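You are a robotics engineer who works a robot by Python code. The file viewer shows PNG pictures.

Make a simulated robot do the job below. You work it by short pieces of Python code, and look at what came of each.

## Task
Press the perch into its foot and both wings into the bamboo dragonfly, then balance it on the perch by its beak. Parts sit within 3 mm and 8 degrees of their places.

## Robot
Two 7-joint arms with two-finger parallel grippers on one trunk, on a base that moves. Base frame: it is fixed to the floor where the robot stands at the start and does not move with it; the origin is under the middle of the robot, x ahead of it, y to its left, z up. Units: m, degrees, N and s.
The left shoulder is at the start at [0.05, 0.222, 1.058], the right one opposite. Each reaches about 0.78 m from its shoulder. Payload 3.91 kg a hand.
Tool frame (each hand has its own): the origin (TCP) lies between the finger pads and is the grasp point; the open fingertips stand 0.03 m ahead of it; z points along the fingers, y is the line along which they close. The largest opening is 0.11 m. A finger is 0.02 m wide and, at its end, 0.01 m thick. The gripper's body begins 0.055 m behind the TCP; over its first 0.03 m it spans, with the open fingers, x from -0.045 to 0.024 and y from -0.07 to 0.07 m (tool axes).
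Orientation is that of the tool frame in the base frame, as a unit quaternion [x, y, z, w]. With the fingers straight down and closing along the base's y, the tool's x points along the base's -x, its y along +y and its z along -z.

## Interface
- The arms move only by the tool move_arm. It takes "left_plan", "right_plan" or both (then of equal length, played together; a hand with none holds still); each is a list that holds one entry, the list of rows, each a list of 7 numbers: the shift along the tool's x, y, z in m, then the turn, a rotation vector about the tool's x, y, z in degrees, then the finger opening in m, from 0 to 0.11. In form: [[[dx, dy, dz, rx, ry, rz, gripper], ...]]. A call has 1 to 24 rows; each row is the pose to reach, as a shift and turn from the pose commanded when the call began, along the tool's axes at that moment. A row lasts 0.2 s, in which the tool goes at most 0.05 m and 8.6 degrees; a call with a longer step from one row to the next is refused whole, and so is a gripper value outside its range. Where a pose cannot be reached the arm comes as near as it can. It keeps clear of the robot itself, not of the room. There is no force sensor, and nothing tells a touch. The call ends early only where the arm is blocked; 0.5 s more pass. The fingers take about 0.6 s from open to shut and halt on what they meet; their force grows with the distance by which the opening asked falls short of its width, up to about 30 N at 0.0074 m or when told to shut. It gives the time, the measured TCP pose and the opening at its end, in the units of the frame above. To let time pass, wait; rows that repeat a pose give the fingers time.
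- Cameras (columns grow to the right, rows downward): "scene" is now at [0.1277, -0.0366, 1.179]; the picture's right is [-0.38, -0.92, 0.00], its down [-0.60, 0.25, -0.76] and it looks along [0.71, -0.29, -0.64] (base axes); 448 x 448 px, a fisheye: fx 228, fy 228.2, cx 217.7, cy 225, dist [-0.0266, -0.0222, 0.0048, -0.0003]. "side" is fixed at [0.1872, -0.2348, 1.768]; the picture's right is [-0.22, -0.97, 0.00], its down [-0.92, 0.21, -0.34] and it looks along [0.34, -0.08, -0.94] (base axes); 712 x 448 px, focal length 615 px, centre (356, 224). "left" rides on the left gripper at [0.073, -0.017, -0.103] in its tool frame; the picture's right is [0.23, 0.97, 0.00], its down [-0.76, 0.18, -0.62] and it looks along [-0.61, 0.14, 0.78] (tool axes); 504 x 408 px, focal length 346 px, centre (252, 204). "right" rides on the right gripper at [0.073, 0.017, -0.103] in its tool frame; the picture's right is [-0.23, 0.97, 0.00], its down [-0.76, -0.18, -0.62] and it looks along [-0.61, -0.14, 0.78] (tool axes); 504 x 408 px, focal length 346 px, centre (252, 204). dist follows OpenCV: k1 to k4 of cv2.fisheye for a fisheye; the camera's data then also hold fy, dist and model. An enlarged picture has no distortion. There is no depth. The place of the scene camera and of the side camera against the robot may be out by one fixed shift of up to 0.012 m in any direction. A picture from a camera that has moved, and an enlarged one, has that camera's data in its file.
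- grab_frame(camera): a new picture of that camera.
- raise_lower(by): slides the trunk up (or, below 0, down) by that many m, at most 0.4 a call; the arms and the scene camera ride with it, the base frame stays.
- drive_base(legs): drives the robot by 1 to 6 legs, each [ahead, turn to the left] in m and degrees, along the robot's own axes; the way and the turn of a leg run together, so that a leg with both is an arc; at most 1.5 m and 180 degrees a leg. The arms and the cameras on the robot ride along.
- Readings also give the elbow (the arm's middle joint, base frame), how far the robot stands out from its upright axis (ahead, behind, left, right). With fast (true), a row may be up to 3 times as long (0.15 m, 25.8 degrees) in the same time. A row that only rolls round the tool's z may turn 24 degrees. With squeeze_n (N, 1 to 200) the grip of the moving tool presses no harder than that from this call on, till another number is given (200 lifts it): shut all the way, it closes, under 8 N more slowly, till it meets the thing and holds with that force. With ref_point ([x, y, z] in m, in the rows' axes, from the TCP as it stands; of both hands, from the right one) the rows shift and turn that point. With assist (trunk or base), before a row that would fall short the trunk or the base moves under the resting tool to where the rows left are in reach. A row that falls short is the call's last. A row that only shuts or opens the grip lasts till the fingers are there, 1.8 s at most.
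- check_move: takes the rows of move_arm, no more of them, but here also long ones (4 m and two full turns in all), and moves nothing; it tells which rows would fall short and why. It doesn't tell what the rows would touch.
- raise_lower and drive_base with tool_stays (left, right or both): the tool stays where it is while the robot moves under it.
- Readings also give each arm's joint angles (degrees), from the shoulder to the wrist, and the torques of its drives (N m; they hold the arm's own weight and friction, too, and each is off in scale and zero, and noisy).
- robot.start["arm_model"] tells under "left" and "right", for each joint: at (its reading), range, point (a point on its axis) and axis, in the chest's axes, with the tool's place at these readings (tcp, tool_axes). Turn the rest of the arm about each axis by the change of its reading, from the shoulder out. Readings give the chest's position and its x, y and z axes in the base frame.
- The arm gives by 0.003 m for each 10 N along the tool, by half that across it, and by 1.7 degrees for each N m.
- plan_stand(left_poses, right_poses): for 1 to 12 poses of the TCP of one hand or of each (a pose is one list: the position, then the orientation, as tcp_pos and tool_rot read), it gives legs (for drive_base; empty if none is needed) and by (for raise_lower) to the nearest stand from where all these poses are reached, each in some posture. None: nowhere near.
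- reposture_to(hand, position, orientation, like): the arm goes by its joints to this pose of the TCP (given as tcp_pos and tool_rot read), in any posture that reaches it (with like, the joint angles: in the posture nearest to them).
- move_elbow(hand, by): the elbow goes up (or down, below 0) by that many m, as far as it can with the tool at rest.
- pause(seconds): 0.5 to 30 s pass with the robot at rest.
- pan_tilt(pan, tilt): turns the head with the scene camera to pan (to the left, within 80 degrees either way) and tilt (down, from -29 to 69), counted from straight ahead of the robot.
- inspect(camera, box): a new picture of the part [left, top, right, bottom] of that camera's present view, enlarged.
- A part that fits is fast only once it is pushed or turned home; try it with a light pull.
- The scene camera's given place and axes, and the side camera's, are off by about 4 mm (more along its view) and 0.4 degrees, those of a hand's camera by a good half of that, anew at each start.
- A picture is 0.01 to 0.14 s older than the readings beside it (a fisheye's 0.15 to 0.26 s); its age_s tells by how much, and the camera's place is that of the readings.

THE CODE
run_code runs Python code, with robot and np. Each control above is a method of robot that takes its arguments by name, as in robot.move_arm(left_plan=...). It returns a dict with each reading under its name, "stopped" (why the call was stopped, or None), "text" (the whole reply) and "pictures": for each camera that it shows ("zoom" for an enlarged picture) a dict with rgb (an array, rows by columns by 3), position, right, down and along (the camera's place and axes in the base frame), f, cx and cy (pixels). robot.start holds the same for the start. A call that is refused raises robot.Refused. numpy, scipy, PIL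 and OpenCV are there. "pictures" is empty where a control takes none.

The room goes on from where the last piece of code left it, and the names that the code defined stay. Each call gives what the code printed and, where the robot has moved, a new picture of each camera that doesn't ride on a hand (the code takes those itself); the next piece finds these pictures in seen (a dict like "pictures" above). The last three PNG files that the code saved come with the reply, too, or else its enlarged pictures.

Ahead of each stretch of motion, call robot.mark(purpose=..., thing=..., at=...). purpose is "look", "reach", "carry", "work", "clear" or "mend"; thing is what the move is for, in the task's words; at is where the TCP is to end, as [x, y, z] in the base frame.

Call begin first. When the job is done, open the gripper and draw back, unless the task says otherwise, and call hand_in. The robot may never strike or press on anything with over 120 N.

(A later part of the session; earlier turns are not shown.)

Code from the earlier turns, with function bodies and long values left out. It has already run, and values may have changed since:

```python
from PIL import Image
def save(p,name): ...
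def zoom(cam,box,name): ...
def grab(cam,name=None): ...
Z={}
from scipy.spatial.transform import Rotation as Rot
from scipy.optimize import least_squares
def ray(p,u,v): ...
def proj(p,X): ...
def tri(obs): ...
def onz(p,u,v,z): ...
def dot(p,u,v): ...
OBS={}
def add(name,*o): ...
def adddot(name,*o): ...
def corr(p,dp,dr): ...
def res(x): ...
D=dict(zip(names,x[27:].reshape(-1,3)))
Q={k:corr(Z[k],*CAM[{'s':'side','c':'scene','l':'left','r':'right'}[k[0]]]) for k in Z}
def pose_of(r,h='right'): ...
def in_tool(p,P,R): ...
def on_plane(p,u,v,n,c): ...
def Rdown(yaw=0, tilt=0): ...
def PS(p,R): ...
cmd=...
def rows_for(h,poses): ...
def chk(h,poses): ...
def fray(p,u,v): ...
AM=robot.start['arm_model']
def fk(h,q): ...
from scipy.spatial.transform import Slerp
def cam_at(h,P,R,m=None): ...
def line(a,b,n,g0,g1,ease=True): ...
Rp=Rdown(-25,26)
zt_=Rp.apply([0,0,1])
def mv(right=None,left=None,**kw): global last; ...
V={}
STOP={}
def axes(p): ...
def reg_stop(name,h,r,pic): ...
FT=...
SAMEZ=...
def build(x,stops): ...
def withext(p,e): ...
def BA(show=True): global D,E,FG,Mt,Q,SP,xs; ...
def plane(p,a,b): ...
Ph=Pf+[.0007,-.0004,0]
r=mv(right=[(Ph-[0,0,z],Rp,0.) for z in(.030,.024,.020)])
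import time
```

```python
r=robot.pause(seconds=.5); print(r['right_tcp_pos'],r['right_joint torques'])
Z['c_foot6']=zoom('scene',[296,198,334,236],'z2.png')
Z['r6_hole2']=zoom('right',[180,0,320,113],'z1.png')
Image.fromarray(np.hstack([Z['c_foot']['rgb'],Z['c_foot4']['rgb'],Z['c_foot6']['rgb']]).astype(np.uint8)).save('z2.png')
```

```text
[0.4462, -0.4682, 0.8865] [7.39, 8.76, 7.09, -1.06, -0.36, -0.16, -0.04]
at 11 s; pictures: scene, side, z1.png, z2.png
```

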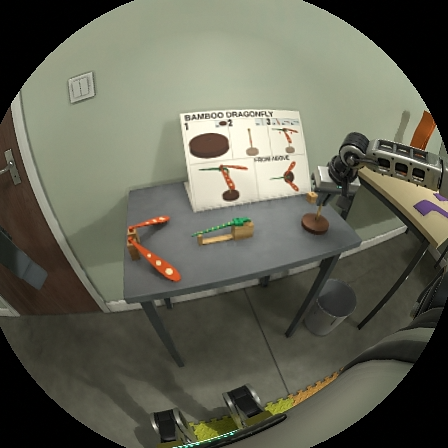

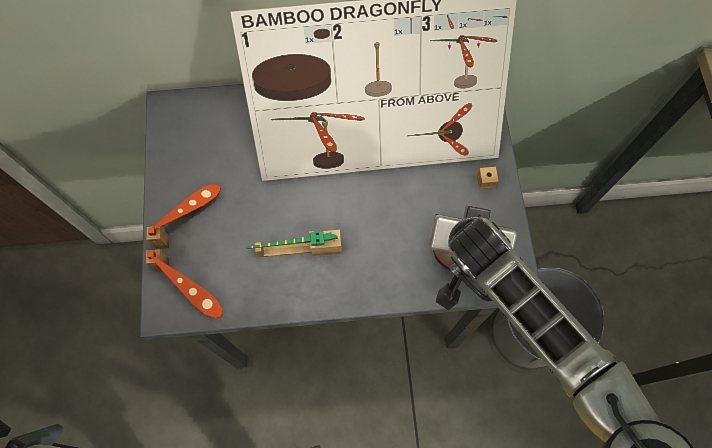

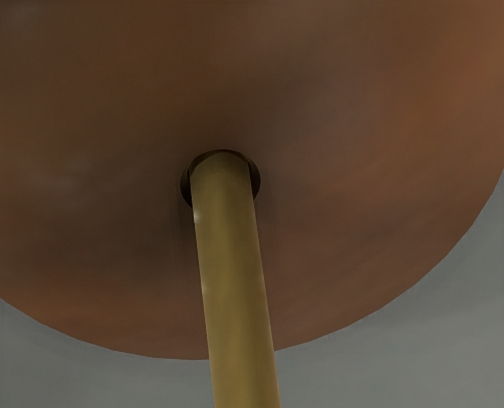

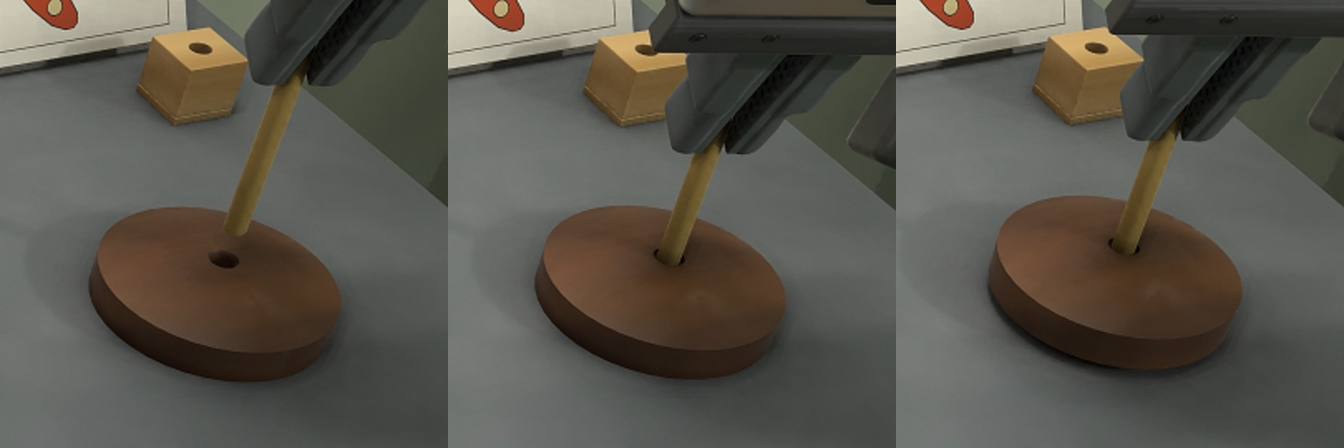

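```python
for k in ['r4','r5','r6']: STOP.pop(k)
OBS['hole']=[o for o in OBS['hole']]
Ps=Ph-[0,0,.0272]
robot.mark(purpose='carry',thing='perch with its foot',at=[float(v) for v in Ps])
r=mv(right=[(Ph-[0,0,.024],Rp,0.),(Ps,Rp,0.)])
Pb=Ps-.10*zt_
robot.mark(purpose='clear',thing='perch',at=[float(v) for v in Pb])
r=mv(right=[(Ps,Rp,.03)]+line((Ps,Rp),(Pb,Rp),4,.03,.03))
Rw=Rdown(-7.5,12); zw=Rw.apply([0,0,1])
tipF=np.array([.5737,.0116,.8399]); PgF=tipF-.0297*zw; PpF=PgF+[0,0,.022]
def bez(P0,P1,P2,P3,R0,R1,n,g0,g1):
    sl=Slerp([0,1],Rot.concatenate([R0,R1])); T=np.linspace(0,1,400)[:,None]
    B=(1-T)**3*P0+3*(1-T)**2*T*P1+3*(1-T)*T**2*P2+T**3*P3
    L=np.r_[0,np.cumsum(np.linalg.norm(np.diff(B,axis=0),axis=1))]; L/=L[-1]; out=[]
    for i in range(1,n+1):
        t=i/n; s=.25*t+.75*(3*t*t-2*t**3)
        out.append((np.array([np.interp(s,L,B[:,j]) for j in range(3)]),sl(min(1,s)),g0+(g1-g0)*s))
    return out
path=bez(Pb,Pb+[0,.12,.02],PpF+[-.02,-.07,.07],PpF,Rp,Rw,18,.03,.024)
print(max(np.linalg.norm(a[0]-b[0]) for a,b in zip(path,path[1:])))
t=chk('right',path+[(PgF,Rw,.024)]); print(t)
if t.startswith('every'):
    robot.mark(purpose='reach',thing='far wing',at=[float(v) for v in PgF])
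    r=mv(right=path)
    V['r7']=grab('right','r7.png'); reg_stop('r7','right',r,V['r7'])
```

```text
right at [ 0.4451 -0.4679  0.8818] err mm [-0.5  0.3  1.3] deg [-0.17 -0.24  0.31] w 0.0074 q [-25.4, 103.8, 15.0, 106.4, -102.4, 58.8, -126.7] tau [6.61, 8.07, 5.92, -0.98, -0.32, -0.19, 0.02]
stopped None t 11.6 chest [-0.001, -0.0005, 1.0577]
right at [ 0.4047 -0.4499  0.9692] err mm [-1.2 -0.2 -1.2] deg [-0.23  0.   -0.18] w 0.0303 q [-2.0, 92.1, 17.5, 114.7, -101.5, 86.4, -130.6] tau [5.67, 9.75, 6.7, -0.49, -0.27, -0.04, 0.01]
stopped None t 13.3 chest [-0.0003, 0.0, 1.0567]
0.03857957956612315
right hand would fall short: row 11, 12, 13, 14, 15, 16, 17, 18, 19 (row 11: joint 1, 2 at its end (1 is at the shoulder); short by 0.006 m and 0.0 degrees; another posture of the arm reaches the last pose; with assist the robot looks for a place from which the rows are in reach)
at 13 s; pictures: scene, side
```

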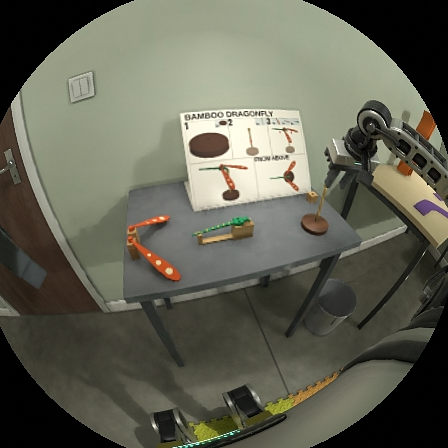

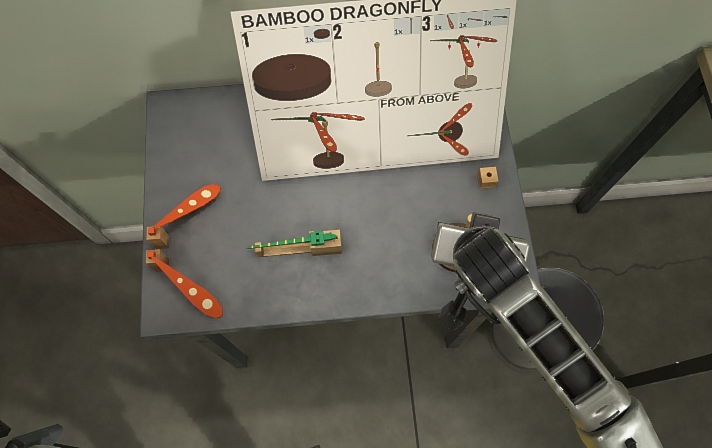

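```python
q0=np.array(last['right_joint angles']); chest=np.array([0,0,1.058]); print(last['right_elbow'])
rng=np.array(AM['right']['range'])
def ik(P,R,qs,w=1e-4,elb=None):
    def f(q):
        p,r,pts=fk('right',q); e=[(p+chest-P),(r*R.inv()).as_rotvec()*.2,(q-qs)*w*.01]
        if elb is not None: e.append([(pts[3][2]+chest[2]-elb)*.1])
        return np.concatenate(e)
    s=least_squares(f,np.clip(qs,rng[:,0]+1,rng[:,1]-1),bounds=(rng[:,0],rng[:,1])); return s.x,np.linalg.norm(s.fun[:6])
for ez in (.98,1.02,1.06,1.1,1.14):
    for nm,P in(('far',PgF),('slot',PgF+[-.061,-.257,0])):
        q,e=ik(P,Rw,np.array([80,20,-50,50,-60,80,-130.]),elb=ez); print(nm,ez,q.round(0),round(e,5))
for nm,c1,c2 in [('low',[0,.10,-.07],[-.02,-.10,.02]),('low2',[.02,.08,-.09],[-.03,-.12,.02]),('in',[-.05,.15,-.02],[-.1,-.05,.05]),('in low',[-.04,.15,-.08],[-.1,-.05,.04]),('fwd',[.06,.12,-.04],[0,-.1,.04])]:
    path=bez(Pb,Pb+c1,PpF+c2,PpF,Rp,Rw,18,.03,.024); print(nm,chk('right',path+[(PgF,Rw,.024)]))
```

```text
[0.0681, -0.5166, 1.0738]
far 0.98 [  73.   -4.  -56.   56. -136.  101. -125.] 0.0
slot 0.98 [  67.   45.  -58.   97. -114.   99. -130.] 0.0
far 1.02 [  82.   -0.  -75.   56. -116.   92. -119.] 0.0
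slot 1.02 [  78.   49.  -74.   97. -107.   90. -126.] 0.0
far 1.06 [  91.    1.  -92.   56.  -99.   83. -116.] 0.0
slot 1.06 [  91.   50.  -92.   97. -100.   82. -125.] 0.0
far 1.1 [  99.   -1. -109.   56.  -82.   74. -116.] 0.0
slot 1.1 [ 103.   48. -109.   97.  -92.   74. -124.] 0.0
far 1.14 [ 109.   -6. -129.   56.  -61.   64. -120.] 0.0
slot 1.14 [ 114.   45. -125.   97.  -85.   65. -124.] 0.0
low right hand would fall short: row 11, 12, 13, 14, 15, 16, 17, 18, 19 (row 11: joint 1, 2 at its end (1 is at the shoulder); short by 0.004 m and 0.0 degrees; another posture of the arm reaches the last pose; with assist the robot looks for a place from which the rows are in reach)
low2 right hand would fall short: row 11, 12, 13, 14, 15, 16, 17, 18, 19 (row 11: joint 1, 2 at its end (1 is at the shoulder); short by 0.006 m and 0.0 degrees; another posture of the arm reaches the last pose; with assist the robot looks for a place from which the rows are in reach)
in right hand would fall short: row 12, 13, 14, 15, 16, 17, 18, 19 (row 12: joint 1, 2 at its end (1 is at the shoulder); short by 0.037 m and 2.0 degrees; another posture of the arm reaches the last pose; with assist the robot looks for a place from which the rows are in reach)
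in low right hand would fall short: row 12, 13, 14, 15, 16, 17, 18, 19 (row 12: joint 1, 2 at its end (1 is at the shoulder); short by 0.036 m and 2.0 degrees; another posture of the arm reaches the last pose; with assist the robot looks for a place from which the rows are in reach)
fwd right hand would fall short: row 11, 12, 13, 14, 15, 16, 17, 18, 19 (row 11: joint 1, 2 at its end (1 is at the shoulder); short by 0.013 m and 1.0 degrees; another posture of the arm reaches the last pose; with assist the robot looks for a place from which the rows are in reach)
at 13 s; pictures: scene, side
```

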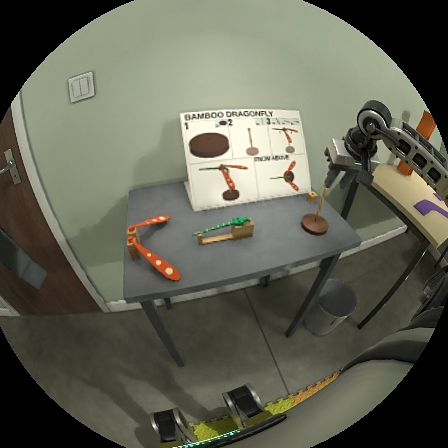

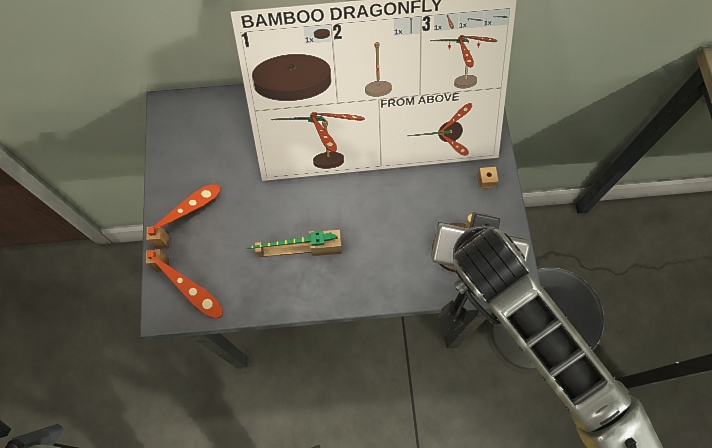

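```python
for ez in (1.0,1.04,1.08):
    Pt=PgF+[0,0,.07]
    q1,e=ik(Pt,Rw,np.array([80,20,-50,50,-60,80,-130.]),elb=ez); print(ez,q1.round(0))
    for s in np.linspace(0,1,11):
        p,r_,pts=fk('right',q0+(q1-q0)*s); tip=p+chest+r_.apply([0,0,.03])
        print('  ',round(s,1),tip.round(3),r_.apply([0,0,1]).round(2),'elbow',(pts[3]+chest).round(2))
```

```text
1.0 [  76.  -10.  -41.   54. -147.  111. -132.]
   0.0 [ 0.417 -0.456  0.945] [ 0.4  -0.19 -0.9 ] elbow [ 0.07 -0.52  1.07]
   0.1 [ 0.425 -0.48   0.915] [ 0.39 -0.12 -0.91] elbow [ 0.07 -0.52  1.02]
   0.2 [ 0.44  -0.482  0.877] [ 0.38 -0.04 -0.93] elbow [ 0.09 -0.51  0.97]
   0.3 [ 0.463 -0.461  0.838] [ 0.35  0.05 -0.94] elbow [ 0.12 -0.48  0.93]
   0.4 [ 0.493 -0.417  0.806] [ 0.31  0.14 -0.94] elbow [ 0.16 -0.45  0.9 ]
   0.5 [ 0.525 -0.355  0.789] [ 0.25  0.22 -0.94] elbow [ 0.2  -0.41  0.89]
   0.6 [ 0.554 -0.282  0.787] [ 0.2   0.25 -0.95] elbow [ 0.25 -0.37  0.89]
   0.7 [ 0.575 -0.203  0.802] [ 0.15  0.25 -0.96] elbow [ 0.28 -0.32  0.9 ]
   0.8 [ 0.586 -0.125  0.829] [ 0.12  0.2  -0.97] elbow [ 0.31 -0.27  0.93]
   0.9 [ 0.585 -0.053  0.866] [ 0.14  0.1  -0.99] elbow [ 0.33 -0.21  0.96]
   1.0 [0.574 0.012 0.91 ] [ 0.21 -0.03 -0.98] elbow [ 0.34 -0.16  1.  ]
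1.04 [  85.   -3.  -63.   54. -122.  102. -123.]
   0.0 [ 0.417 -0.456  0.945] [ 0.4  -0.19 -0.9 ] elbow [ 0.07 -0.52  1.07]
   0.1 [ 0.424 -0.47   0.909] [ 0.38 -0.09 -0.92] elbow [ 0.07 -0.52  1.03]
   0.2 [ 0.439 -0.461  0.869] [ 0.35  0.03 -0.94] elbow [ 0.09 -0.51  0.98]
   0.3 [ 0.463 -0.428  0.832] [ 0.31  0.15 -0.94] elbow [ 0.12 -0.49  0.94]
   0.4 [ 0.493 -0.375  0.806] [ 0.26  0.26 -0.93] elbow [ 0.16 -0.46  0.92]
   0.5 [ 0.522 -0.309  0.794] [ 0.2   0.33 -0.92] elbow [ 0.21 -0.43  0.91]
   0.6 [ 0.547 -0.235  0.798] [ 0.14  0.35 -0.93] elbow [ 0.25 -0.39  0.91]
   0.7 [ 0.564 -0.162  0.814] [ 0.09  0.33 -0.94] elbow [ 0.29 -0.34  0.93]
   0.8 [ 0.573 -0.094  0.839] [ 0.08  0.25 -0.97] elbow [ 0.32 -0.29  0.96]
   0.9 [ 0.576 -0.036  0.871] [ 0.11  0.12 -0.99] elbow [ 0.34 -0.24  1.  ]
   1.0 [0.574 0.012 0.91 ] [ 0.21 -0.03 -0.98] elbow [ 0.35 -0.19  1.04]
1.08 [  94.   -0.  -81.   54. -103.   93. -119.]
   0.0 [ 0.417 -0.456  0.945] [ 0.4  -0.19 -0.9 ] elbow [ 0.07 -0.52  1.07]
   0.1 [ 0.423 -0.462  0.904] [ 0.37 -0.05 -0.93] elbow [ 0.07 -0.52  1.03]
   0.2 [ 0.44  -0.442  0.862] [ 0.33  0.09 -0.94] elbow [ 0.09 -0.51  0.98]
   0.3 [ 0.465 -0.399  0.827] [ 0.29  0.24 -0.93] elbow [ 0.13 -0.49  0.95]
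   0.4 [ 0.493 -0.338  0.806] [ 0.23  0.35 -0.91] elbow [ 0.17 -0.46  0.93]
   0.5 [ 0.52  -0.266  0.799] [ 0.16  0.42 -0.89] elbow [ 0.22 -0.43  0.92]
   0.6 [ 0.54  -0.192  0.805] [ 0.08  0.43 -0.9 ] elbow [ 0.26 -0.39  0.93]
   0.7 [ 0.553 -0.124  0.821] [ 0.04  0.39 -0.92] elbow [ 0.3  -0.35  0.95]
   0.8 [ 0.56  -0.065  0.844] [ 0.03  0.28 -0.96] elbow [ 0.33 -0.3   0.99]
   0.9 [ 0.566 -0.02   0.873] [ 0.09  0.14 -0.99] elbow [ 0.35 -0.25  1.03]
   1.0 [0.574 0.012 0.91 ] [ 0.21 -0.03 -0.98] elbow [ 0.35 -0.2   1.08]
at 13 s; pictures: none, as the robot has not moved
```

```python
robot.mark(purpose='reach',thing='far wing',at=[float(v) for v in PgF])
r=robot.move_elbow(hand='right',by=-.07); last=r
print(r['stopped'],r['right_tcp_pos'],r['right_tool_rot'],r['right_joint angles'],r['right_elbow'],Pb,Rp.as_quat())
path=bez(Pb,Pb+[0,.12,.01],PpF+[-.02,-.07,.06],PpF,Rp,Rw,18,.03,.024)
print(chk('right',path+[(PgF,Rw,.024)]))
```

```text
None [0.4046, -0.4501, 0.9688] [0.211, 0.951, -0.05, 0.22] [-16.6, 91.1, 32.5, 114.7, -102.3, 87.3, -130.8] [0.0708, -0.5215, 1.069] [ 0.4059 -0.4497  0.9704] [ 0.2109  0.9513 -0.0487  0.2196]
right hand would fall short: row 11, 12, 13, 14, 15, 16, 17, 18, 19 (row 11: joint 1, 2 at its end (1 is at the shoulder); short by 0.005 m and 0.0 degrees; another posture of the arm reaches the last pose; with assist the robot looks for a place from which the rows are in reach)
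at 14 s; pictures: scene, side
```

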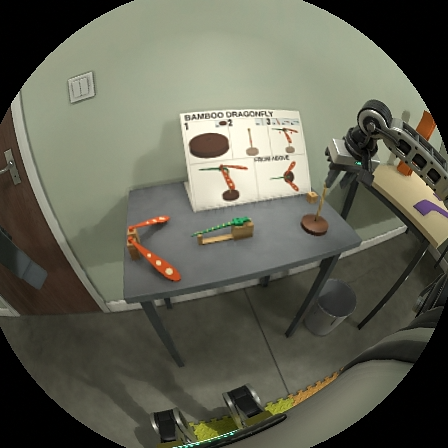

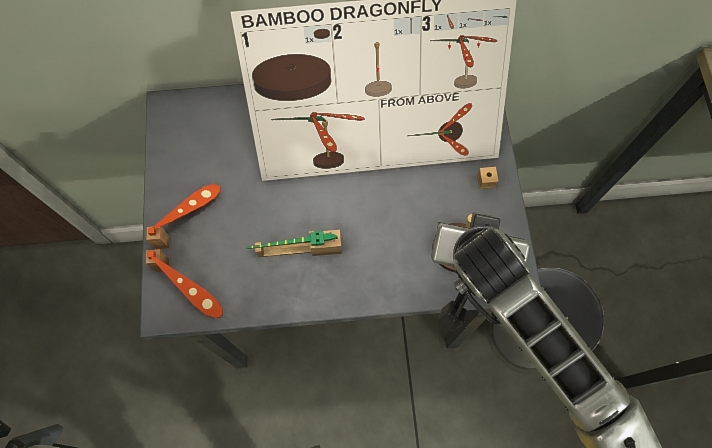

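```python
print(r['text'][:200])
q0=np.array(last['right_joint angles'])
def ik_q1(P,R,qs,q1):
    def f(q):
        p,r,pts=fk('right',q); return np.concatenate([(p+chest-P),(r*R.inv()).as_rotvec()*.2,[(q[0]-q1)*.01]])
    s=least_squares(f,qs,bounds=(rng[:,0],rng[:,1])); return s.x,np.linalg.norm(s.fun[:6])
for d in ([0,0,0],[0,.04,.01],[0,.08,.02]):
    Pt=Pb+d
    q1,e=ik_q1(Pt,Rp,np.array([90,87,-75,114,-102,87,-130.]),92); print(d,q1.round(1),e)
    for s in np.linspace(0,1,6):
        p,r_,pts=fk('right',q0+(q1-q0)*s); tip=p+chest+r_.apply([0,0,.03])
        print('  ',round(s,1),tip.round(3),r_.apply([0,0,1]).round(2),'elbow',(pts[3]+chest).round(3))
```

```text
t: 14.4
left_tcp_pos: [0.3086, 0.1403, 1.0676]
left_tool_rot: [0.379, 0.916, -0.051, 0.121]
left_gripper_width: 0.11
left_joint angles: [109.5, 49.2, -65.7, 126.1, -64.6, 100.3, -141.0]
left_joint tor
[0, 0, 0] [  92.    89.3  -75.4  114.6 -102.9   88.2 -131.1] 3.230280700179391e-10
   0.0 [ 0.417 -0.456  0.943] [ 0.4  -0.19 -0.9 ] elbow [ 0.071 -0.52   1.069]
   0.2 [ 0.415 -0.459  0.943] [ 0.39 -0.19 -0.9 ] elbow [ 0.069 -0.52   1.067]
   0.4 [ 0.415 -0.459  0.942] [ 0.39 -0.19 -0.9 ] elbow [ 0.068 -0.52   1.065]
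   0.6 [ 0.415 -0.458  0.942] [ 0.39 -0.18 -0.9 ] elbow [ 0.069 -0.52   1.064]
   0.8 [ 0.416 -0.457  0.942] [ 0.4  -0.18 -0.9 ] elbow [ 0.071 -0.52   1.063]
   1.0 [ 0.418 -0.455  0.943] [ 0.4  -0.19 -0.9 ] elbow [ 0.073 -0.52   1.064]
[0, 0.04, 0.01] [  92.    85.1  -72.8  118.9 -102.7   92.8 -123.6] 7.040370705781803e-12
   0.0 [ 0.417 -0.456  0.943] [ 0.4  -0.19 -0.9 ] elbow [ 0.071 -0.52   1.069]
   0.2 [ 0.413 -0.453  0.941] [ 0.39 -0.18 -0.9 ] elbow [ 0.069 -0.52   1.063]
   0.4 [ 0.412 -0.445  0.94 ] [ 0.39 -0.17 -0.91] elbow [ 0.072 -0.52   1.058]
   0.6 [ 0.414 -0.434  0.941] [ 0.39 -0.16 -0.91] elbow [ 0.079 -0.519  1.055]
   0.8 [ 0.416 -0.423  0.945] [ 0.39 -0.16 -0.9 ] elbow [ 0.087 -0.518  1.058]
   1.0 [ 0.418 -0.415  0.953] [ 0.4  -0.19 -0.9 ] elbow [ 0.094 -0.517  1.065]
[0, 0.08, 0.02] [  92.    79.5  -70.2  122.  -102.2   97.7 -116.1] 2.1918460357432478e-08
   0.0 [ 0.417 -0.456  0.943] [ 0.4  -0.19 -0.9 ] elbow [ 0.071 -0.52   1.069]
   0.2 [ 0.41  -0.449  0.939] [ 0.39 -0.17 -0.91] elbow [ 0.07  -0.52   1.058]
   0.4 [ 0.409 -0.432  0.936] [ 0.38 -0.14 -0.91] elbow [ 0.077 -0.519  1.048]
   0.6 [ 0.413 -0.41   0.939] [ 0.38 -0.12 -0.91] elbow [ 0.092 -0.517  1.045]
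   0.8 [ 0.417 -0.389  0.948] [ 0.39 -0.14 -0.91] elbow [ 0.108 -0.515  1.051]
   1.0 [ 0.418 -0.375  0.963] [ 0.4  -0.19 -0.9 ] elbow [ 0.122 -0.511  1.067]
at 14 s; pictures: none, as the robot has not moved
```

```python
robot.mark(purpose='reach',thing='far wing',at=[float(v) for v in PgF])
r=robot.reposture_to(hand='right',position=[float(v) for v in Pt],orientation=[float(v) for v in Rp.as_quat()],like=[float(v) for v in q1]); last=r
print(r['stopped'],r['t'],r['right_tcp_pos'],r['right_tool_rot'],r['right_joint angles'],r['right_elbow'],r['chest position'],Pt)
cmd['right']=(Pt.copy(),Rp)
path=bez(Pt,Pt+[.01,.10,0],PpF+[-.02,-.07,.06],PpF,Rp,Rw,15,.03,.024)
print(max(np.linalg.norm(a[0]-b[0]) for a,b in zip(path,path[1:])))
t=chk('right',path+[(PgF,Rw,.024)]); print(t)
if t.startswith('every') and r['stopped'] is None:
    r=mv(right=path)
    V['r7']=grab('right','r7.png'); reg_stop('r7','right',r,V['r7'])
```

```text
None 18.4 [0.4059, -0.3698, 0.9899] [0.212, 0.951, -0.05, 0.22] [88.4, 79.4, -66.7, 122.2, -103.0, 98.0, -116.0] [0.1241, -0.5095, 1.066] [0.0002, -0.0004, 1.0597] [ 0.4059 -0.3697  0.9904]
0.03959892643773832
every row is in reach
right at [0.5667 0.0132 0.8902] err mm [-0.9  0.8 -0.8] deg [-0.1   0.39 -0.12] w 0.0247 q [88.0, 0.3, -81.6, 55.5, -106.9, 90.4, -118.3] tau [15.66, -0.26, 5.36, 0.78, -0.3, -0.03, 0.02]
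stopped None t 21.7 chest [-0.0002, -0.0005, 1.0577]
r7 pose [0.567  0.0127 0.8899] diff [-0.6  1.   0.6]
at 22 s; pictures: scene, side, r7.png
```

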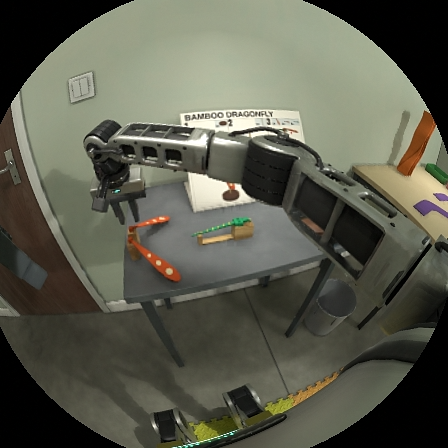

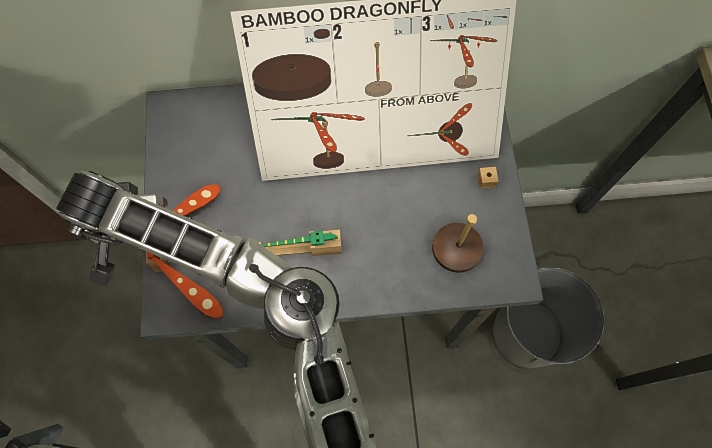

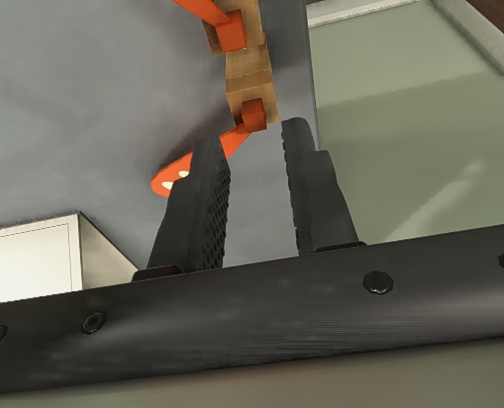

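```python
Z['r7_far']=zoom('right',[212,78,296,146],'z1.png')
Z['r7_near']=zoom('right',[186,0,270,68],'z2.png')
Z['l2_roots']=zoom('left',[240,150,324,218],'z3.png'); reg_stop('l2','left',last,Z['l2_roots'])
Z['s_perch2']=zoom('side',[400,205,519,280],'s_perch2.png')
```

```text
l2 pose [0.3096 0.1387 1.0681] diff [-1.1 -0.1  0.3]
at 22 s; pictures: z2.png, z3.png, s_perch2.png
```

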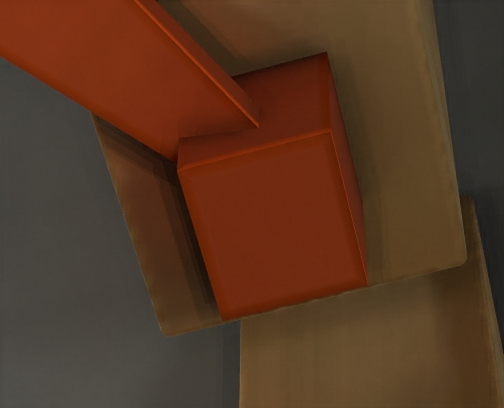

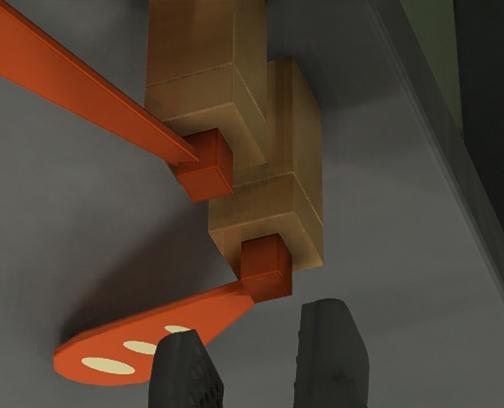

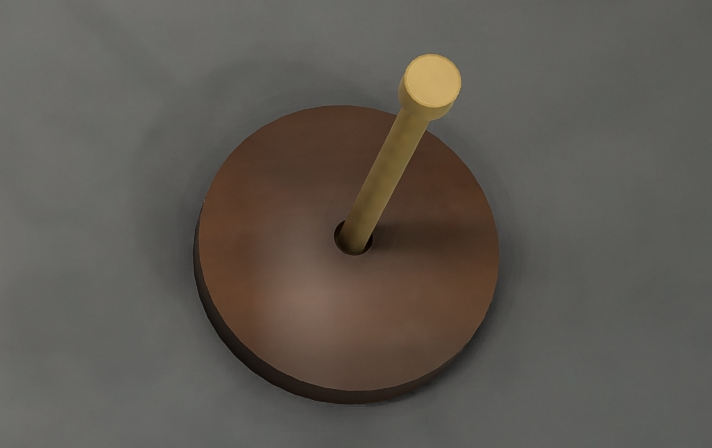

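View /workdir/runs/start0/z1.png

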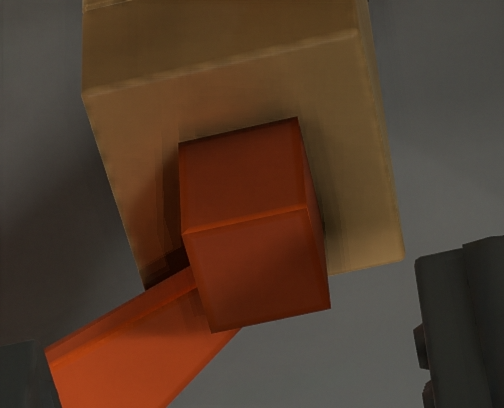

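```python
for n,u,v in [('F_a',182,234),('F_b',306,207),('F_c',330,308),('F_d',211,333),('F_ab',179,143),('F_bb',298,117),('PF_a',82,96),('PF_b',361,33),('PF_c',404,261)]: add(n,('r7_far',u,v))
for n,u,v in [('N_a',177,168),('N_b',331,129),('N_c',368,286),('N_d',222,321),('N_bb',327,52),('PN_c',467,262),('PN_d',163,337)]: add(n,('r7_near',u,v))
for n,u,v in [('N_a',177,177),('N_b',218,166),('N_c',233,192),('N_d',193,203),('N_bb',219,127),('F_a',241,277),('F_b',279,267),('F_c',292,293),('F_d',256,303),('F_ab',241,241),('F_bb',279,233),('PN_b',233,102),('PN_c',267,162),('PF_a',209,232),('PF_b',295,211),('PF_c',324,265)]: add(n,('l2_roots',u,v))
FT.append(('r7_far',415,257,1,1,.0245))
for n in('N_a','N_b','F_a','F_b'): OBS[n]=[o for o in OBS[n] if o[0]!='c_root']
OBS['T_fn']=[o for o in OBS['T_fn'] if o[0]!='r_body']; OBS['T_rn']=[o for o in OBS['T_rn'] if o[0]!='c_head']
BA(False); print()
for n in D:
    if n[:2] in('N_','F_','PN','PF'): print(n,D[n])
B=Rot.from_euler('z',-7.5,degrees=True)  # kit frame: x lateral (far), y toward tail
for w in 'NF':
    top=np.array([D[w+'_'+k] for k in 'abcd']); c=top.mean(0); print(w,c,(B.inv().apply(top-c)*1000).round(2).tolist(),(B.inv().apply(D[w+'_bb']-c)*1000).round(2))
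cN=np.array([D['N_'+k] for k in 'abcd']).mean(0); cF=np.array([D['F_'+k] for k in 'abcd']).mean(0)
nx=B.apply([1,0,0]); c0=nx@(D['N_a']+D['N_b'])/2
for u,v in[(259,126),(179,137),(258,110),(234,77)]: print((B.inv().apply(on_plane(Q['r7_near'],u,v,nx,c0)-cN)*1000).round(2))
P,R=SP['r7']; print('tip',P+R.apply([0,0,.03+FG[2]]),'cmd',PpF,P-PpF,(R*Rw.inv()).as_rotvec(degrees=True))
print('cap',[onz(Q['s_perch2'],432.5,81,z) for z in(.923,.9245,.926)],onz(Q['s_perch2'],353.5,236.5,.8014))
```

```text
cost 104.41510963491707 489
cams mm [[-1.1, -1.1, 0.3], [-0.6, 2.1, 0.9], [1.1, 0.7, -1.6], [-1.1, -1.6, 3.0]] deg [[-0.08, 0.09, 0.17], [0.17, -0.5, 0.02], [0.08, 0.15, -0.06], [0.03, -0.01, -0.16]] shift [-4.6273  2.9312  3.2476] finger [-0.0989  0.8275 -0.1652]
r [ 0.2802 -0.2898  1.03  ] [ 0.3 -0.2  0.2] [-0.02 -0.05 -0.04]
l [ 0.399  -0.0554  1.0859] [-0.   0.4 -0.1] [-0.02  0.07 -0.02]
r1 [ 0.5254 -0.5383  0.9487] [-0.4 -0.  -0.2] [ 0.03  0.02 -0.01]
l1 [0.3093 0.1383 1.0684] [-0.3  0.1  0.1] [-0.01 -0.01  0.02]
r2 [ 0.5546 -0.5523  0.8803] [0.2 0.  0.1] [-0.01 -0.    0.01]
r3 [ 0.445  -0.4677  0.9079] [-0.1  0.3 -0.2] [0.01 0.01 0.  ]
r7 [0.5675 0.0123 0.8898] [ 0.5 -0.4 -0.1] [-0.01  0.01  0.06]
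l2 [0.3096 0.1384 1.0682] [-0.  -0.2  0.2] [-0.02  0.    0.01]
N_a [0.5284 0.0134 0.8443] [('l_root2', [6.2, -2.2])]
N_c [0.5391 0.0217 0.8444] [('l_root2', [-3.4, 0.9]), ('c_root', [-0.7, 3.0])]
F_a [0.5685 0.008  0.843 ] [('l_root2', [2.7, -0.7]), ('s_roots', [1.0, -3.2])]
PF_b [0.5643 0.0244 0.8318] [('l_root2', [0.4, 3.0])]
r_f1 [-0.5 -1. ]; r_f1 [1.7 0.2]; r_f2 [-0.5  0.1]; r_f2 [ 0.9 -1.7]; r1_cap [-1.1 -0.3]; r1_cap [0.2 1. ]; r1_cap [ 0.8 -1. ]; r7_far [-0.7  1.5]; 
N_a [0.5284 0.0134 0.8443]
N_b [0.5298 0.0229 0.8439]
N_c [0.5391 0.0217 0.8444]
N_d [0.5378 0.0122 0.8446]
F_a [0.5685 0.008  0.843 ]
F_b [0.5694 0.0176 0.8431]
F_c [0.5781 0.0165 0.8444]
F_d [0.5772 0.0071 0.8442]
F_ab [0.5676 0.0084 0.8327]
F_bb [0.5689 0.0178 0.8325]
N_bb [0.53   0.0228 0.8321]
PF_c [0.5851 0.0216 0.8324]
PF_b [0.5643 0.0244 0.8318]
PF_a [0.5614 0.0029 0.8317]
PN_c [0.5457 0.0268 0.8321]
PN_d [0.5429 0.0054 0.8322]
PN_b [0.5245 0.0294 0.8318]
N [0.5338 0.0176 0.8443] [[-4.78, -4.78, -0.03], [-4.65, 4.74, -0.41], [4.76, 4.78, 0.13], [4.68, -4.74, 0.32]] [ -4.46   4.73 -12.22]
F [0.5733 0.0123 0.8437] [[-4.24, -4.87, -0.71], [-4.52, 4.73, -0.52], [4.24, 4.83, 0.72], [4.51, -4.69, 0.5]] [ -5.04   4.86 -11.13]
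[-4.72  0.33 -3.27]
[-4.72 -4.76 -4.67]
[-4.72  0.26 -5.62]
[ -4.72  -1.32 -11.51]
tip [0.5735 0.0114 0.8605] cmd [0.5676 0.0124 0.891 ] [-0.0001 -0.0001 -0.0012] [-0.1615  0.3849 -0.0872]
cap [array([ 0.4539, -0.4719,  0.923 ]), array([ 0.4534, -0.4715,  0.9245]), array([ 0.4529, -0.4711,  0.926 ])] [ 0.4535 -0.4717  0.8014]
at 22 s; pictures: none, as the robot has not moved
```

```python
PgF=PpF+[-.0002,.0009,-.0197]
r=mv(right=line(cmd['right'],(PgF,Rw),4,.024,.017)+[(PgF,Rw,.017)])
Z['l3_roots']=zoom('left',[240,150,324,218],'z1.png'); reg_stop('l3','left',last,Z['l3_roots'])
Z['r8_far']=zoom('right',[212,110,296,178],'z2.png'); reg_stop('r8','right',r,Z['r8_far'])
Z['r8_near']=zoom('right',[186,15,270,83],'z3.png')
```

```text
right at [0.5678 0.0138 0.8722] err mm [0.4 0.5 0.9] deg [ 0.01  0.27 -0.11] w 0.0177 q [86.2, 0.6, -82.6, 56.1, -107.8, 88.5, -117.6] tau [15.1, -0.65, 5.46, 0.43, -0.17, 0.02, 0.0]
stopped None t 22.8 chest [-0.0003, -0.0006, 1.0577]
l3 pose [0.3095 0.1387 1.0681] diff [-1.1 -0.1  0.3]
r8 pose [0.5672 0.0131 0.8718] diff [1.2 1.5 0.7]
at 23 s; pictures: scene, side, z1.png, z2.png, z3.png
```

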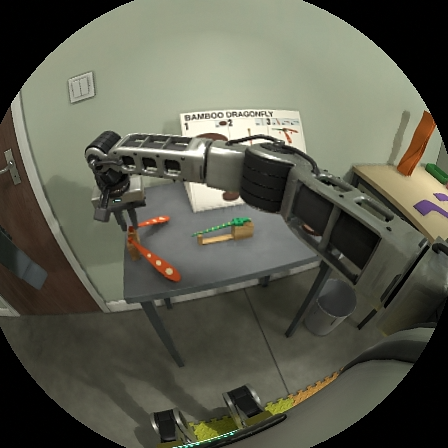

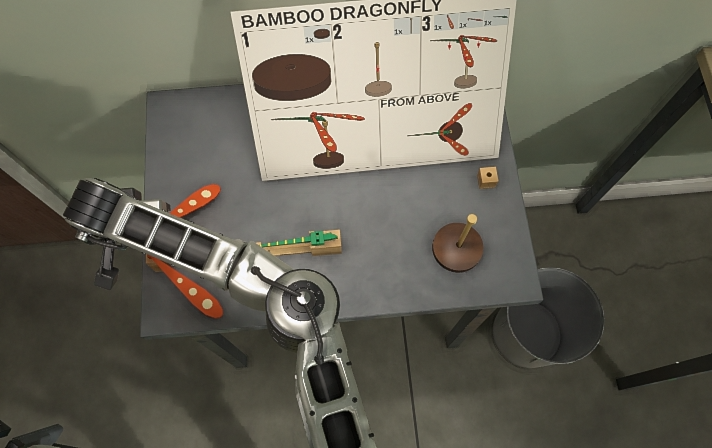

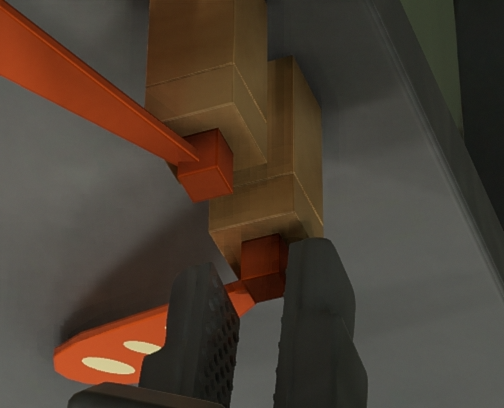

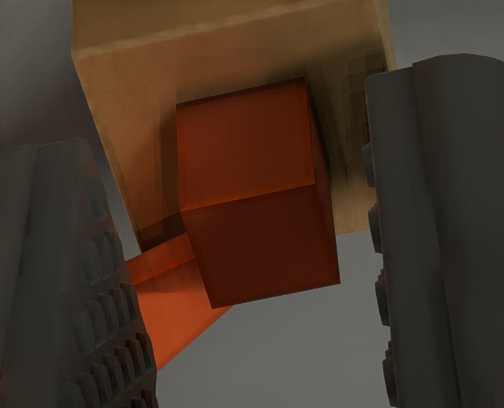

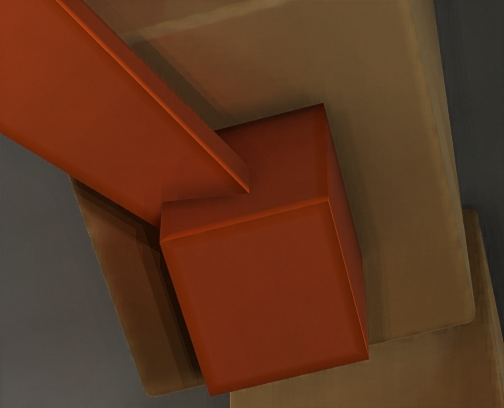

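```python
for n,u,v in [('F_a',180,211),('F_b',315,183),('F_c',341,283),('F_d',212,309),('F_ab',176,104),('F_bb',304,77),('PF_a',72,54)]: add(n,('r8_far',u,v))
for n,u,v in [('N_a',160,240),('N_b',329,197),('N_c',369,359),('N_d',209,395),('N_bb',324,103),('PN_c',475,320),('PN_d',146,398)]: add(n,('r8_near',u,v))
for n,u,v in [('N_a',177,177),('N_b',218,166),('N_c',233,192),('N_d',193,203),('N_bb',219,127),('F_a',241,277),('F_d',256,303),('F_ab',241,241),('F_bb',279,233),('PN_b',233,102),('PN_c',267,162),('PF_a',209,232)]: add(n,('l3_roots',u,v))
FT+= [('r8_far',364,76,1,1,.0173),('r8_far',86,137,1,-1,.0173)]
FT2=[('l3_roots',288,243,1,1,.0173,'r8'),('l3_roots',213,262,1,-1,.0173,'r8'),('l3_roots',240,318,-1,-1,.0173,'r8'),('l2_roots',302,303,1,1,.0245,'r7'),('l2_roots',195,329,1,-1,.0245,'r7'),('l2_roots',223,385,-1,-1,.0245,'r7')]
CUBE={'a':(-1,-1,0),'b':(-1,1,0),'c':(1,1,0),'d':(1,-1,0),'ab':(-1,-1,-1),'bb':(-1,1,-1)}
THX={'fn':(-1,-1,0),'rn':(-1,1,0),'rf':(1,1,0),'ff':(1,-1,0),'fnb':(-1,-1,-1),'rnb':(-1,1,-1)}
RIG={'N':(CUBE,0),'F':(CUBE,0),'T':(THX,1)}
def BA(show=True):
    global E,Mt,SP,D,Q,FG,xs,RP,DIM
    stops=list(STOP); names=[n for n in OBS if len(OBS[n])>1 or n.split('_')[0] in RIG]; n1=30+6*len(stops); n0=n1+6+6*len(RIG)
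    X0=np.array([tri([(Z[k],u,v) for k,u,v in OBS[n]])[0] if len(OBS[n])>1 else onz(Z[OBS[n][0][0]],*OBS[n][0][1:],.835) for n in names])
    byk={}
    for i,n in enumerate(names):
        for k,u,v in OBS[n]: byk.setdefault(k,[]).append((i,u,v))
    byk={k:np.array(v) for k,v in byk.items()}; ix={n:i for i,n in enumerate(names)}
    rp0=np.concatenate([np.r_[np.mean([X0[ix[o+'_'+k]] for k,s in m.items() if s[2]==0 and o+'_'+k in ix],0),0,0,0] for o,(m,j) in RIG.items()])
    def res(x):
        E,Mt,SP=build(x,stops); X=x[n0:].reshape(-1,3); r=[]
        for k,a in byk.items():
            p=withext(Z[k],E[k.split('_')[0]]); r.append(((proj(p,X[a[:,0].astype(int)])-a[:,1:])/1.2).ravel())
        for k,u,v,sx,sy,w in FT:
            r.append((proj(withext(Z[k],Mt['right']),[sx*(.01+x[27]),sy*(w/2+x[28]),.03+x[29]])-[u,v])/2)
        for k,u,v,sx,sy,w,s in FT2:
            P,R=SP[s]; r.append((proj(withext(Z[k],E[k.split('_')[0]]),P+R.apply([sx*(.01+x[27]),sy*(w/2+x[28]),.03+x[29]]))-[u,v])/1.5)
        for i,(o,(m,j)) in enumerate(RIG.items()):
            p=x[n1+6+6*i:n1+12+6*i]; R=(Rot.from_rotvec(p[3:])*B).as_matrix(); dim=x[n1+3*j:n1+3*j+3]
            for k,s in m.items():
                if o+'_'+k in ix: r.append((p[:3]+R@(np.array(s)*dim)-X[ix[o+'_'+k]])/.00005)
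        r.append(x[27:30]/[.0005,.001,.0005])
        for i in range(4):
            s=1 if i<2 else .6; r.append(x[6*i:6*i+3]/(.003*s)); r.append(x[6*i+3:6*i+6]/np.radians(.3*s))
        r.append(x[24:27]/.005)
        for i in range(len(stops)): r.append(x[30+6*i:33+6*i]/.0006); r.append(x[33+6*i:36+6*i]/np.radians(.1))
        r.append([(X[ix[a],2]-X[ix[b],2])/.0003 for a,b in SAMEZ])
        return np.concatenate(r)
    x0=np.r_[np.zeros(n1),.00475,.00475,.012,.0105,.0105,.011,rp0,X0.ravel()]
    sol=least_squares(res,x0,x_scale=1e-3,max_nfev=8); sol=least_squares(res,sol.x,loss='huber',f_scale=2,x_scale=1e-3,max_nfev=12)
    xs=sol.x; E,Mt,SP=build(xs,stops); D=dict(zip(names,xs[n0:].reshape(-1,3))); FG=xs[27:30]; DIM=xs[n1:n1+6].reshape(2,3)
    RP={o:(xs[n1+6+6*i:n1+9+6*i],Rot.from_rotvec(xs[n1+9+6*i:n1+12+6*i])*B) for i,o in enumerate(RIG)}
    Q={k:withext(Z[k],E[k.split('_')[0]]) for k in Z if k.split('_')[0] in E}
    print('cost',sol.cost,len(sol.fun)); print('cams mm',(xs[:24].reshape(4,6)[:,:3]*1000).round(1).tolist(),'deg',np.degrees(xs[:24].reshape(4,6)[:,3:]).round(2).tolist(),'shift',xs[24:27]*1000,'finger',FG*1000)
    for i,s in enumerate(stops): print(s,SP[s][0],(xs[30+6*i:33+6*i]*1000).round(1),np.degrees(xs[33+6*i:36+6*i]).round(2))
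    for n in names:
        e=[(k,(proj(Q[k],D[n])-[u,v]).round(1).tolist()) for k,u,v in OBS[n] if np.abs(proj(Q[k],D[n])-[u,v]).max()>3]
        if show or e: print(n,D[n],e)
    for k,u,v,sx,sy,w in FT: print(k,(proj(withext(Z[k],Mt['right']),[sx*(.01+FG[0]),sy*(w/2+FG[1]),.03+FG[2]])-[u,v]).round(1),end='; ')
    for k,u,v,sx,sy,w,s in FT2: print(k,(proj(Q[k],SP[s][0]+SP[s][1].apply([sx*(.01+FG[0]),sy*(w/2+FG[1]),.03+FG[2]]))-[u,v]).round(1),end='; ')
    print('\ndims',DIM*1000)
    for o,(p,R) in RP.items(): print(o,p,(B.inv()*R).as_rotvec(degrees=True).round(2))
t0=time.time(); BA(False); print(time.time()-t0)
P,R=SP['r8']; tip=P+R.apply([0,0,.03+FG[2]]); print('tip rel cube mm',B.inv().apply(tip-RP['F'][0])*1000,(B.inv()*R*Rw.inv()*B).as_rotvec(degrees=True))
```

```text
cost 133.9756211444511 617
cams mm [[-1.3, -1.2, 0.5], [-0.4, 2.3, 0.6], [1.2, 0.7, -1.7], [-1.1, -1.5, 3.0]] deg [[-0.07, 0.07, 0.16], [0.16, -0.51, 0.0], [0.06, 0.15, -0.07], [0.05, 0.01, -0.13]] shift [-4.7824  3.0053  3.2856] finger [-0.1568  0.9526 -0.1682]
r [ 0.2802 -0.2898  1.03  ] [ 0.4 -0.2  0.2] [-0.01 -0.05 -0.03]
l [ 0.3992 -0.0555  1.0858] [ 0.1  0.4 -0.2] [-0.02  0.06 -0.04]
r1 [ 0.5254 -0.5384  0.9488] [-0.4 -0.1 -0.1] [ 0.02  0.01 -0.01]
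l1 [0.3093 0.1384 1.0685] [-0.4  0.3  0.1] [ 0.01 -0.01  0.01]
r2 [ 0.5546 -0.5524  0.8803] [ 0.1 -0.1  0.1] [-0.01 -0.    0.01]
r3 [ 0.445  -0.4677  0.908 ] [-0.2  0.2 -0.2] [0.01 0.01 0.  ]
r7 [0.5676 0.0124 0.89  ] [ 0.6 -0.3  0.1] [-0.01  0.01  0.03]
l2 [0.3096 0.1385 1.0681] [-0.1 -0.1  0.1] [-0.02  0.01  0.02]
l3 [0.3095 0.1385 1.0682] [-0.  -0.1  0.1] [-0.01  0.01  0.02]
r8 [0.5671 0.0131 0.8716] [-0.1  0.  -0.2] [0.01 0.01 0.02]
N_a [0.5287 0.0137 0.8439] [('l_root2', [6.4, -2.4])]
N_c [0.5395 0.0219 0.844 ] [('l_root2', [-3.6, 0.6]), ('c_root', [-0.7, 3.3])]
F_a [0.5682 0.0084 0.8437] [('l_root2', [4.7, -0.2])]
F_b [0.5694 0.0179 0.8437] [('l2_roots', [-0.2, 3.2])]
PF_b [0.5647 0.0246 0.8314] [('l_root2', [0.5, 3.0])]
r_f1 [-1.9 -0.2]; r_f1 [-0.   0.1]; r_f2 [-0.2  0.2]; r_f2 [ 1.3 -2.7]; r1_cap [-2.7  0.3]; r1_cap [-1.4  0.8]; r1_cap [ 1.  -0.9]; r7_far [-0.2  1.8]; r8_far [-1.8  2. ]; r8_far [ 1.6 -0.8]; l3_roots [ 1.4 -0.9]; l3_roots [-0.1 -2.1]; l3_roots [1.7 1.4]; l2_roots [ 0.5 -0.4]; l2_roots [ 0.1 -2.3]; l2_roots [1.8 0.6]; 
dims [[ 4.7959  4.7787 11.7207]
 [10.5345 10.3591 10.374 ]]
N [0.5341 0.0178 0.8439] [-0.23 -0.72 -0.18]
F [0.5735 0.0125 0.8437] [ 0.28 -0.36  0.23]
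T [ 0.5066 -0.2444  0.8331] [-0.   -0.31  0.25]
5.021092891693115
tip rel cube mm [-0.4017 -0.3095 -1.3092] [-0.0271  0.2409 -0.0922]
at 23 s; pictures: none, as the robot has not moved
```

```python
PgF=PgF+[.0003,.0003,-.0017]
r=mv(right=[(PgF,Rw,.017),(PgF,Rw,.017),(PgF,Rw,0.)])
Z['l4_roots']=zoom('left',[240,150,324,218],'z1.png'); reg_stop('l4','left',last,Z['l4_roots'])
Z['r9_far']=zoom('right',[212,110,296,178],'z2.png'); reg_stop('r9','right',r,Z['r9_far'])
Z['r9_near']=zoom('right',[186,15,270,83],'z3.png')
```

```text
right at [0.5673 0.0125 0.8702] err mm [-0.4 -1.1  0.6] deg [ 0.01  0.27 -0.11] w 0.0088 q [86.0, 0.6, -82.7, 56.0, -107.8, 88.3, -117.6] tau [15.19, -0.58, 5.41, 0.63, -0.17, 0.03, 0.0]
stopped None t 23.8 chest [-0.0003, -0.0006, 1.0577]
l4 pose [0.3095 0.1386 1.0681] diff [-1.1 -0.2  0.3]
r9 pose [0.568  0.0128 0.8701] diff [-1.4 -0.7  0.1]
at 24 s; pictures: scene, side, z1.png, z2.png, z3.png
```

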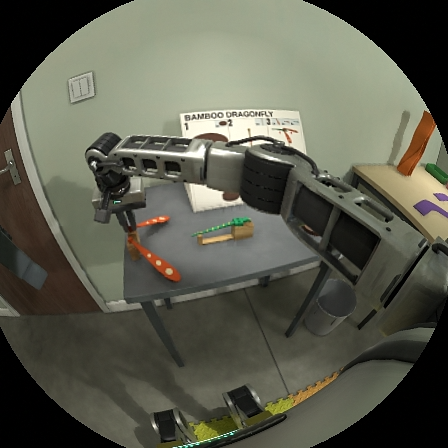

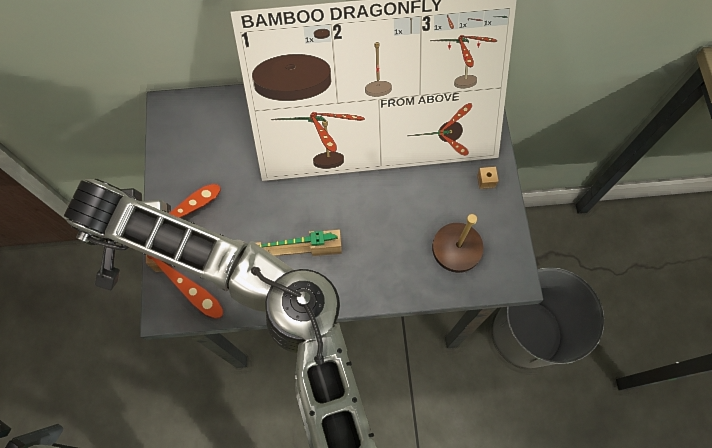

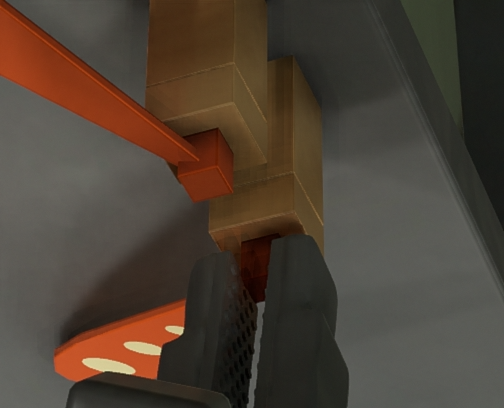

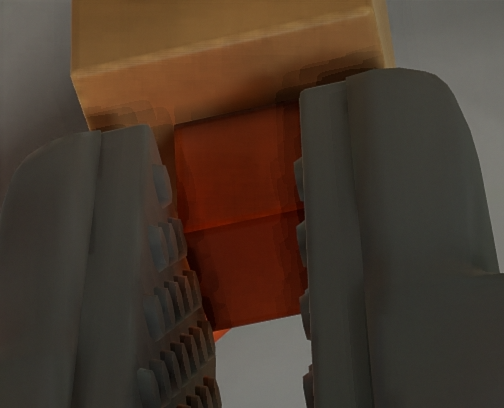

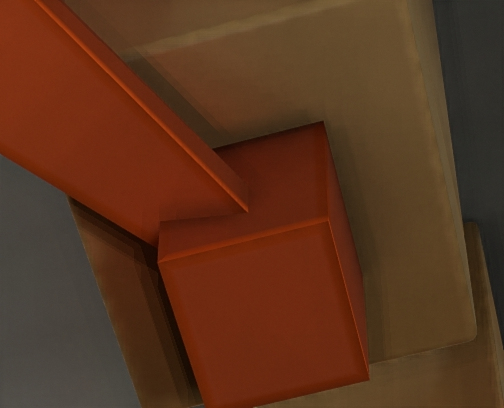

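```python
for n,u,v in [('N_a',158,262),('N_b',329,218),('N_c',370,380),('N_bb',324,121)]: add(n,('r9_near',u,v))
add('PF_a',('r9_far',71,74))
cT,RT=RP['T']
for nm,pts in [('near',[(221,213),(249,222),(249,246),(221,238)]),('far',[(219,271),(247,279),(247,304),(219,295)])]:
    print(nm,[(B.inv().apply(onz(Q['l_b2'],u,v,cT[2])-cT)*1000).round(1).tolist() for u,v in pts])
slotF=cT+B.apply([.0055,0,0])
dF=slotF+[0,0,.0117]-RP['F'][0]; print(dF)
PhF=PgF+dF+[0,0,.016]
path=[(PgF+[0,0,z],Rw,0.) for z in(.004,.011,.019)]
a=path[-1][0]
path+=bez(a,a+[-.004,-.01,.022],PhF+[.008,.05,.025],PhF,Rw,Rw,12,0.,0.)+[(PhF,Rw,0.)]
t=chk('right',path); print(t)
robot.mark(purpose='carry',thing='far wing',at=[float(v) for v in PgF+dF])
if t.startswith('every'):
    r=mv(right=path)
    Z['l5_body']=zoom('left',[100,175,184,243],'z1.png'); reg_stop('l5','left',last,Z['l5_body'])
    Z['r10_b']=zoom('right',[205,85,289,153],'z2.png'); reg_stop('r10','right',r,Z['r10_b'])
    V['r10']=grab('right','z3.png')
```

```text
near [[-7.6, -2.9, 0.0], [-7.6, 1.6, 0.0], [-3.1, 1.8, 0.0], [-2.9, -2.9, 0.0]]
far [[3.5, -3.1, 0.0], [3.3, 1.6, 0.0], [8.2, 1.7, 0.0], [8.2, -3.0, 0.0]]
[-0.0615 -0.2577  0.001 ]
every row is in reach
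right at [ 0.5057 -0.244   0.8864] err mm [-0.5  0.1 -0.2] deg [ 0.01  0.27 -0.11] w 0.0088 q [83.8, 49.3, -78.9, 97.2, -102.8, 90.0, -125.7] tau [11.93, 0.37, 6.49, 0.23, -0.21, 0.06, 0.02]
stopped None t 27.3 chest [-0.0003, -0.0005, 1.0577]
l5 pose [0.3095 0.1387 1.0681] diff [-1.1 -0.2  0.3]
r10 pose [ 0.5058 -0.2431  0.886 ] diff [-0.3 -1.8  0.9]
at 27 s; pictures: scene, side, z1.png, z2.png, z3.png
```

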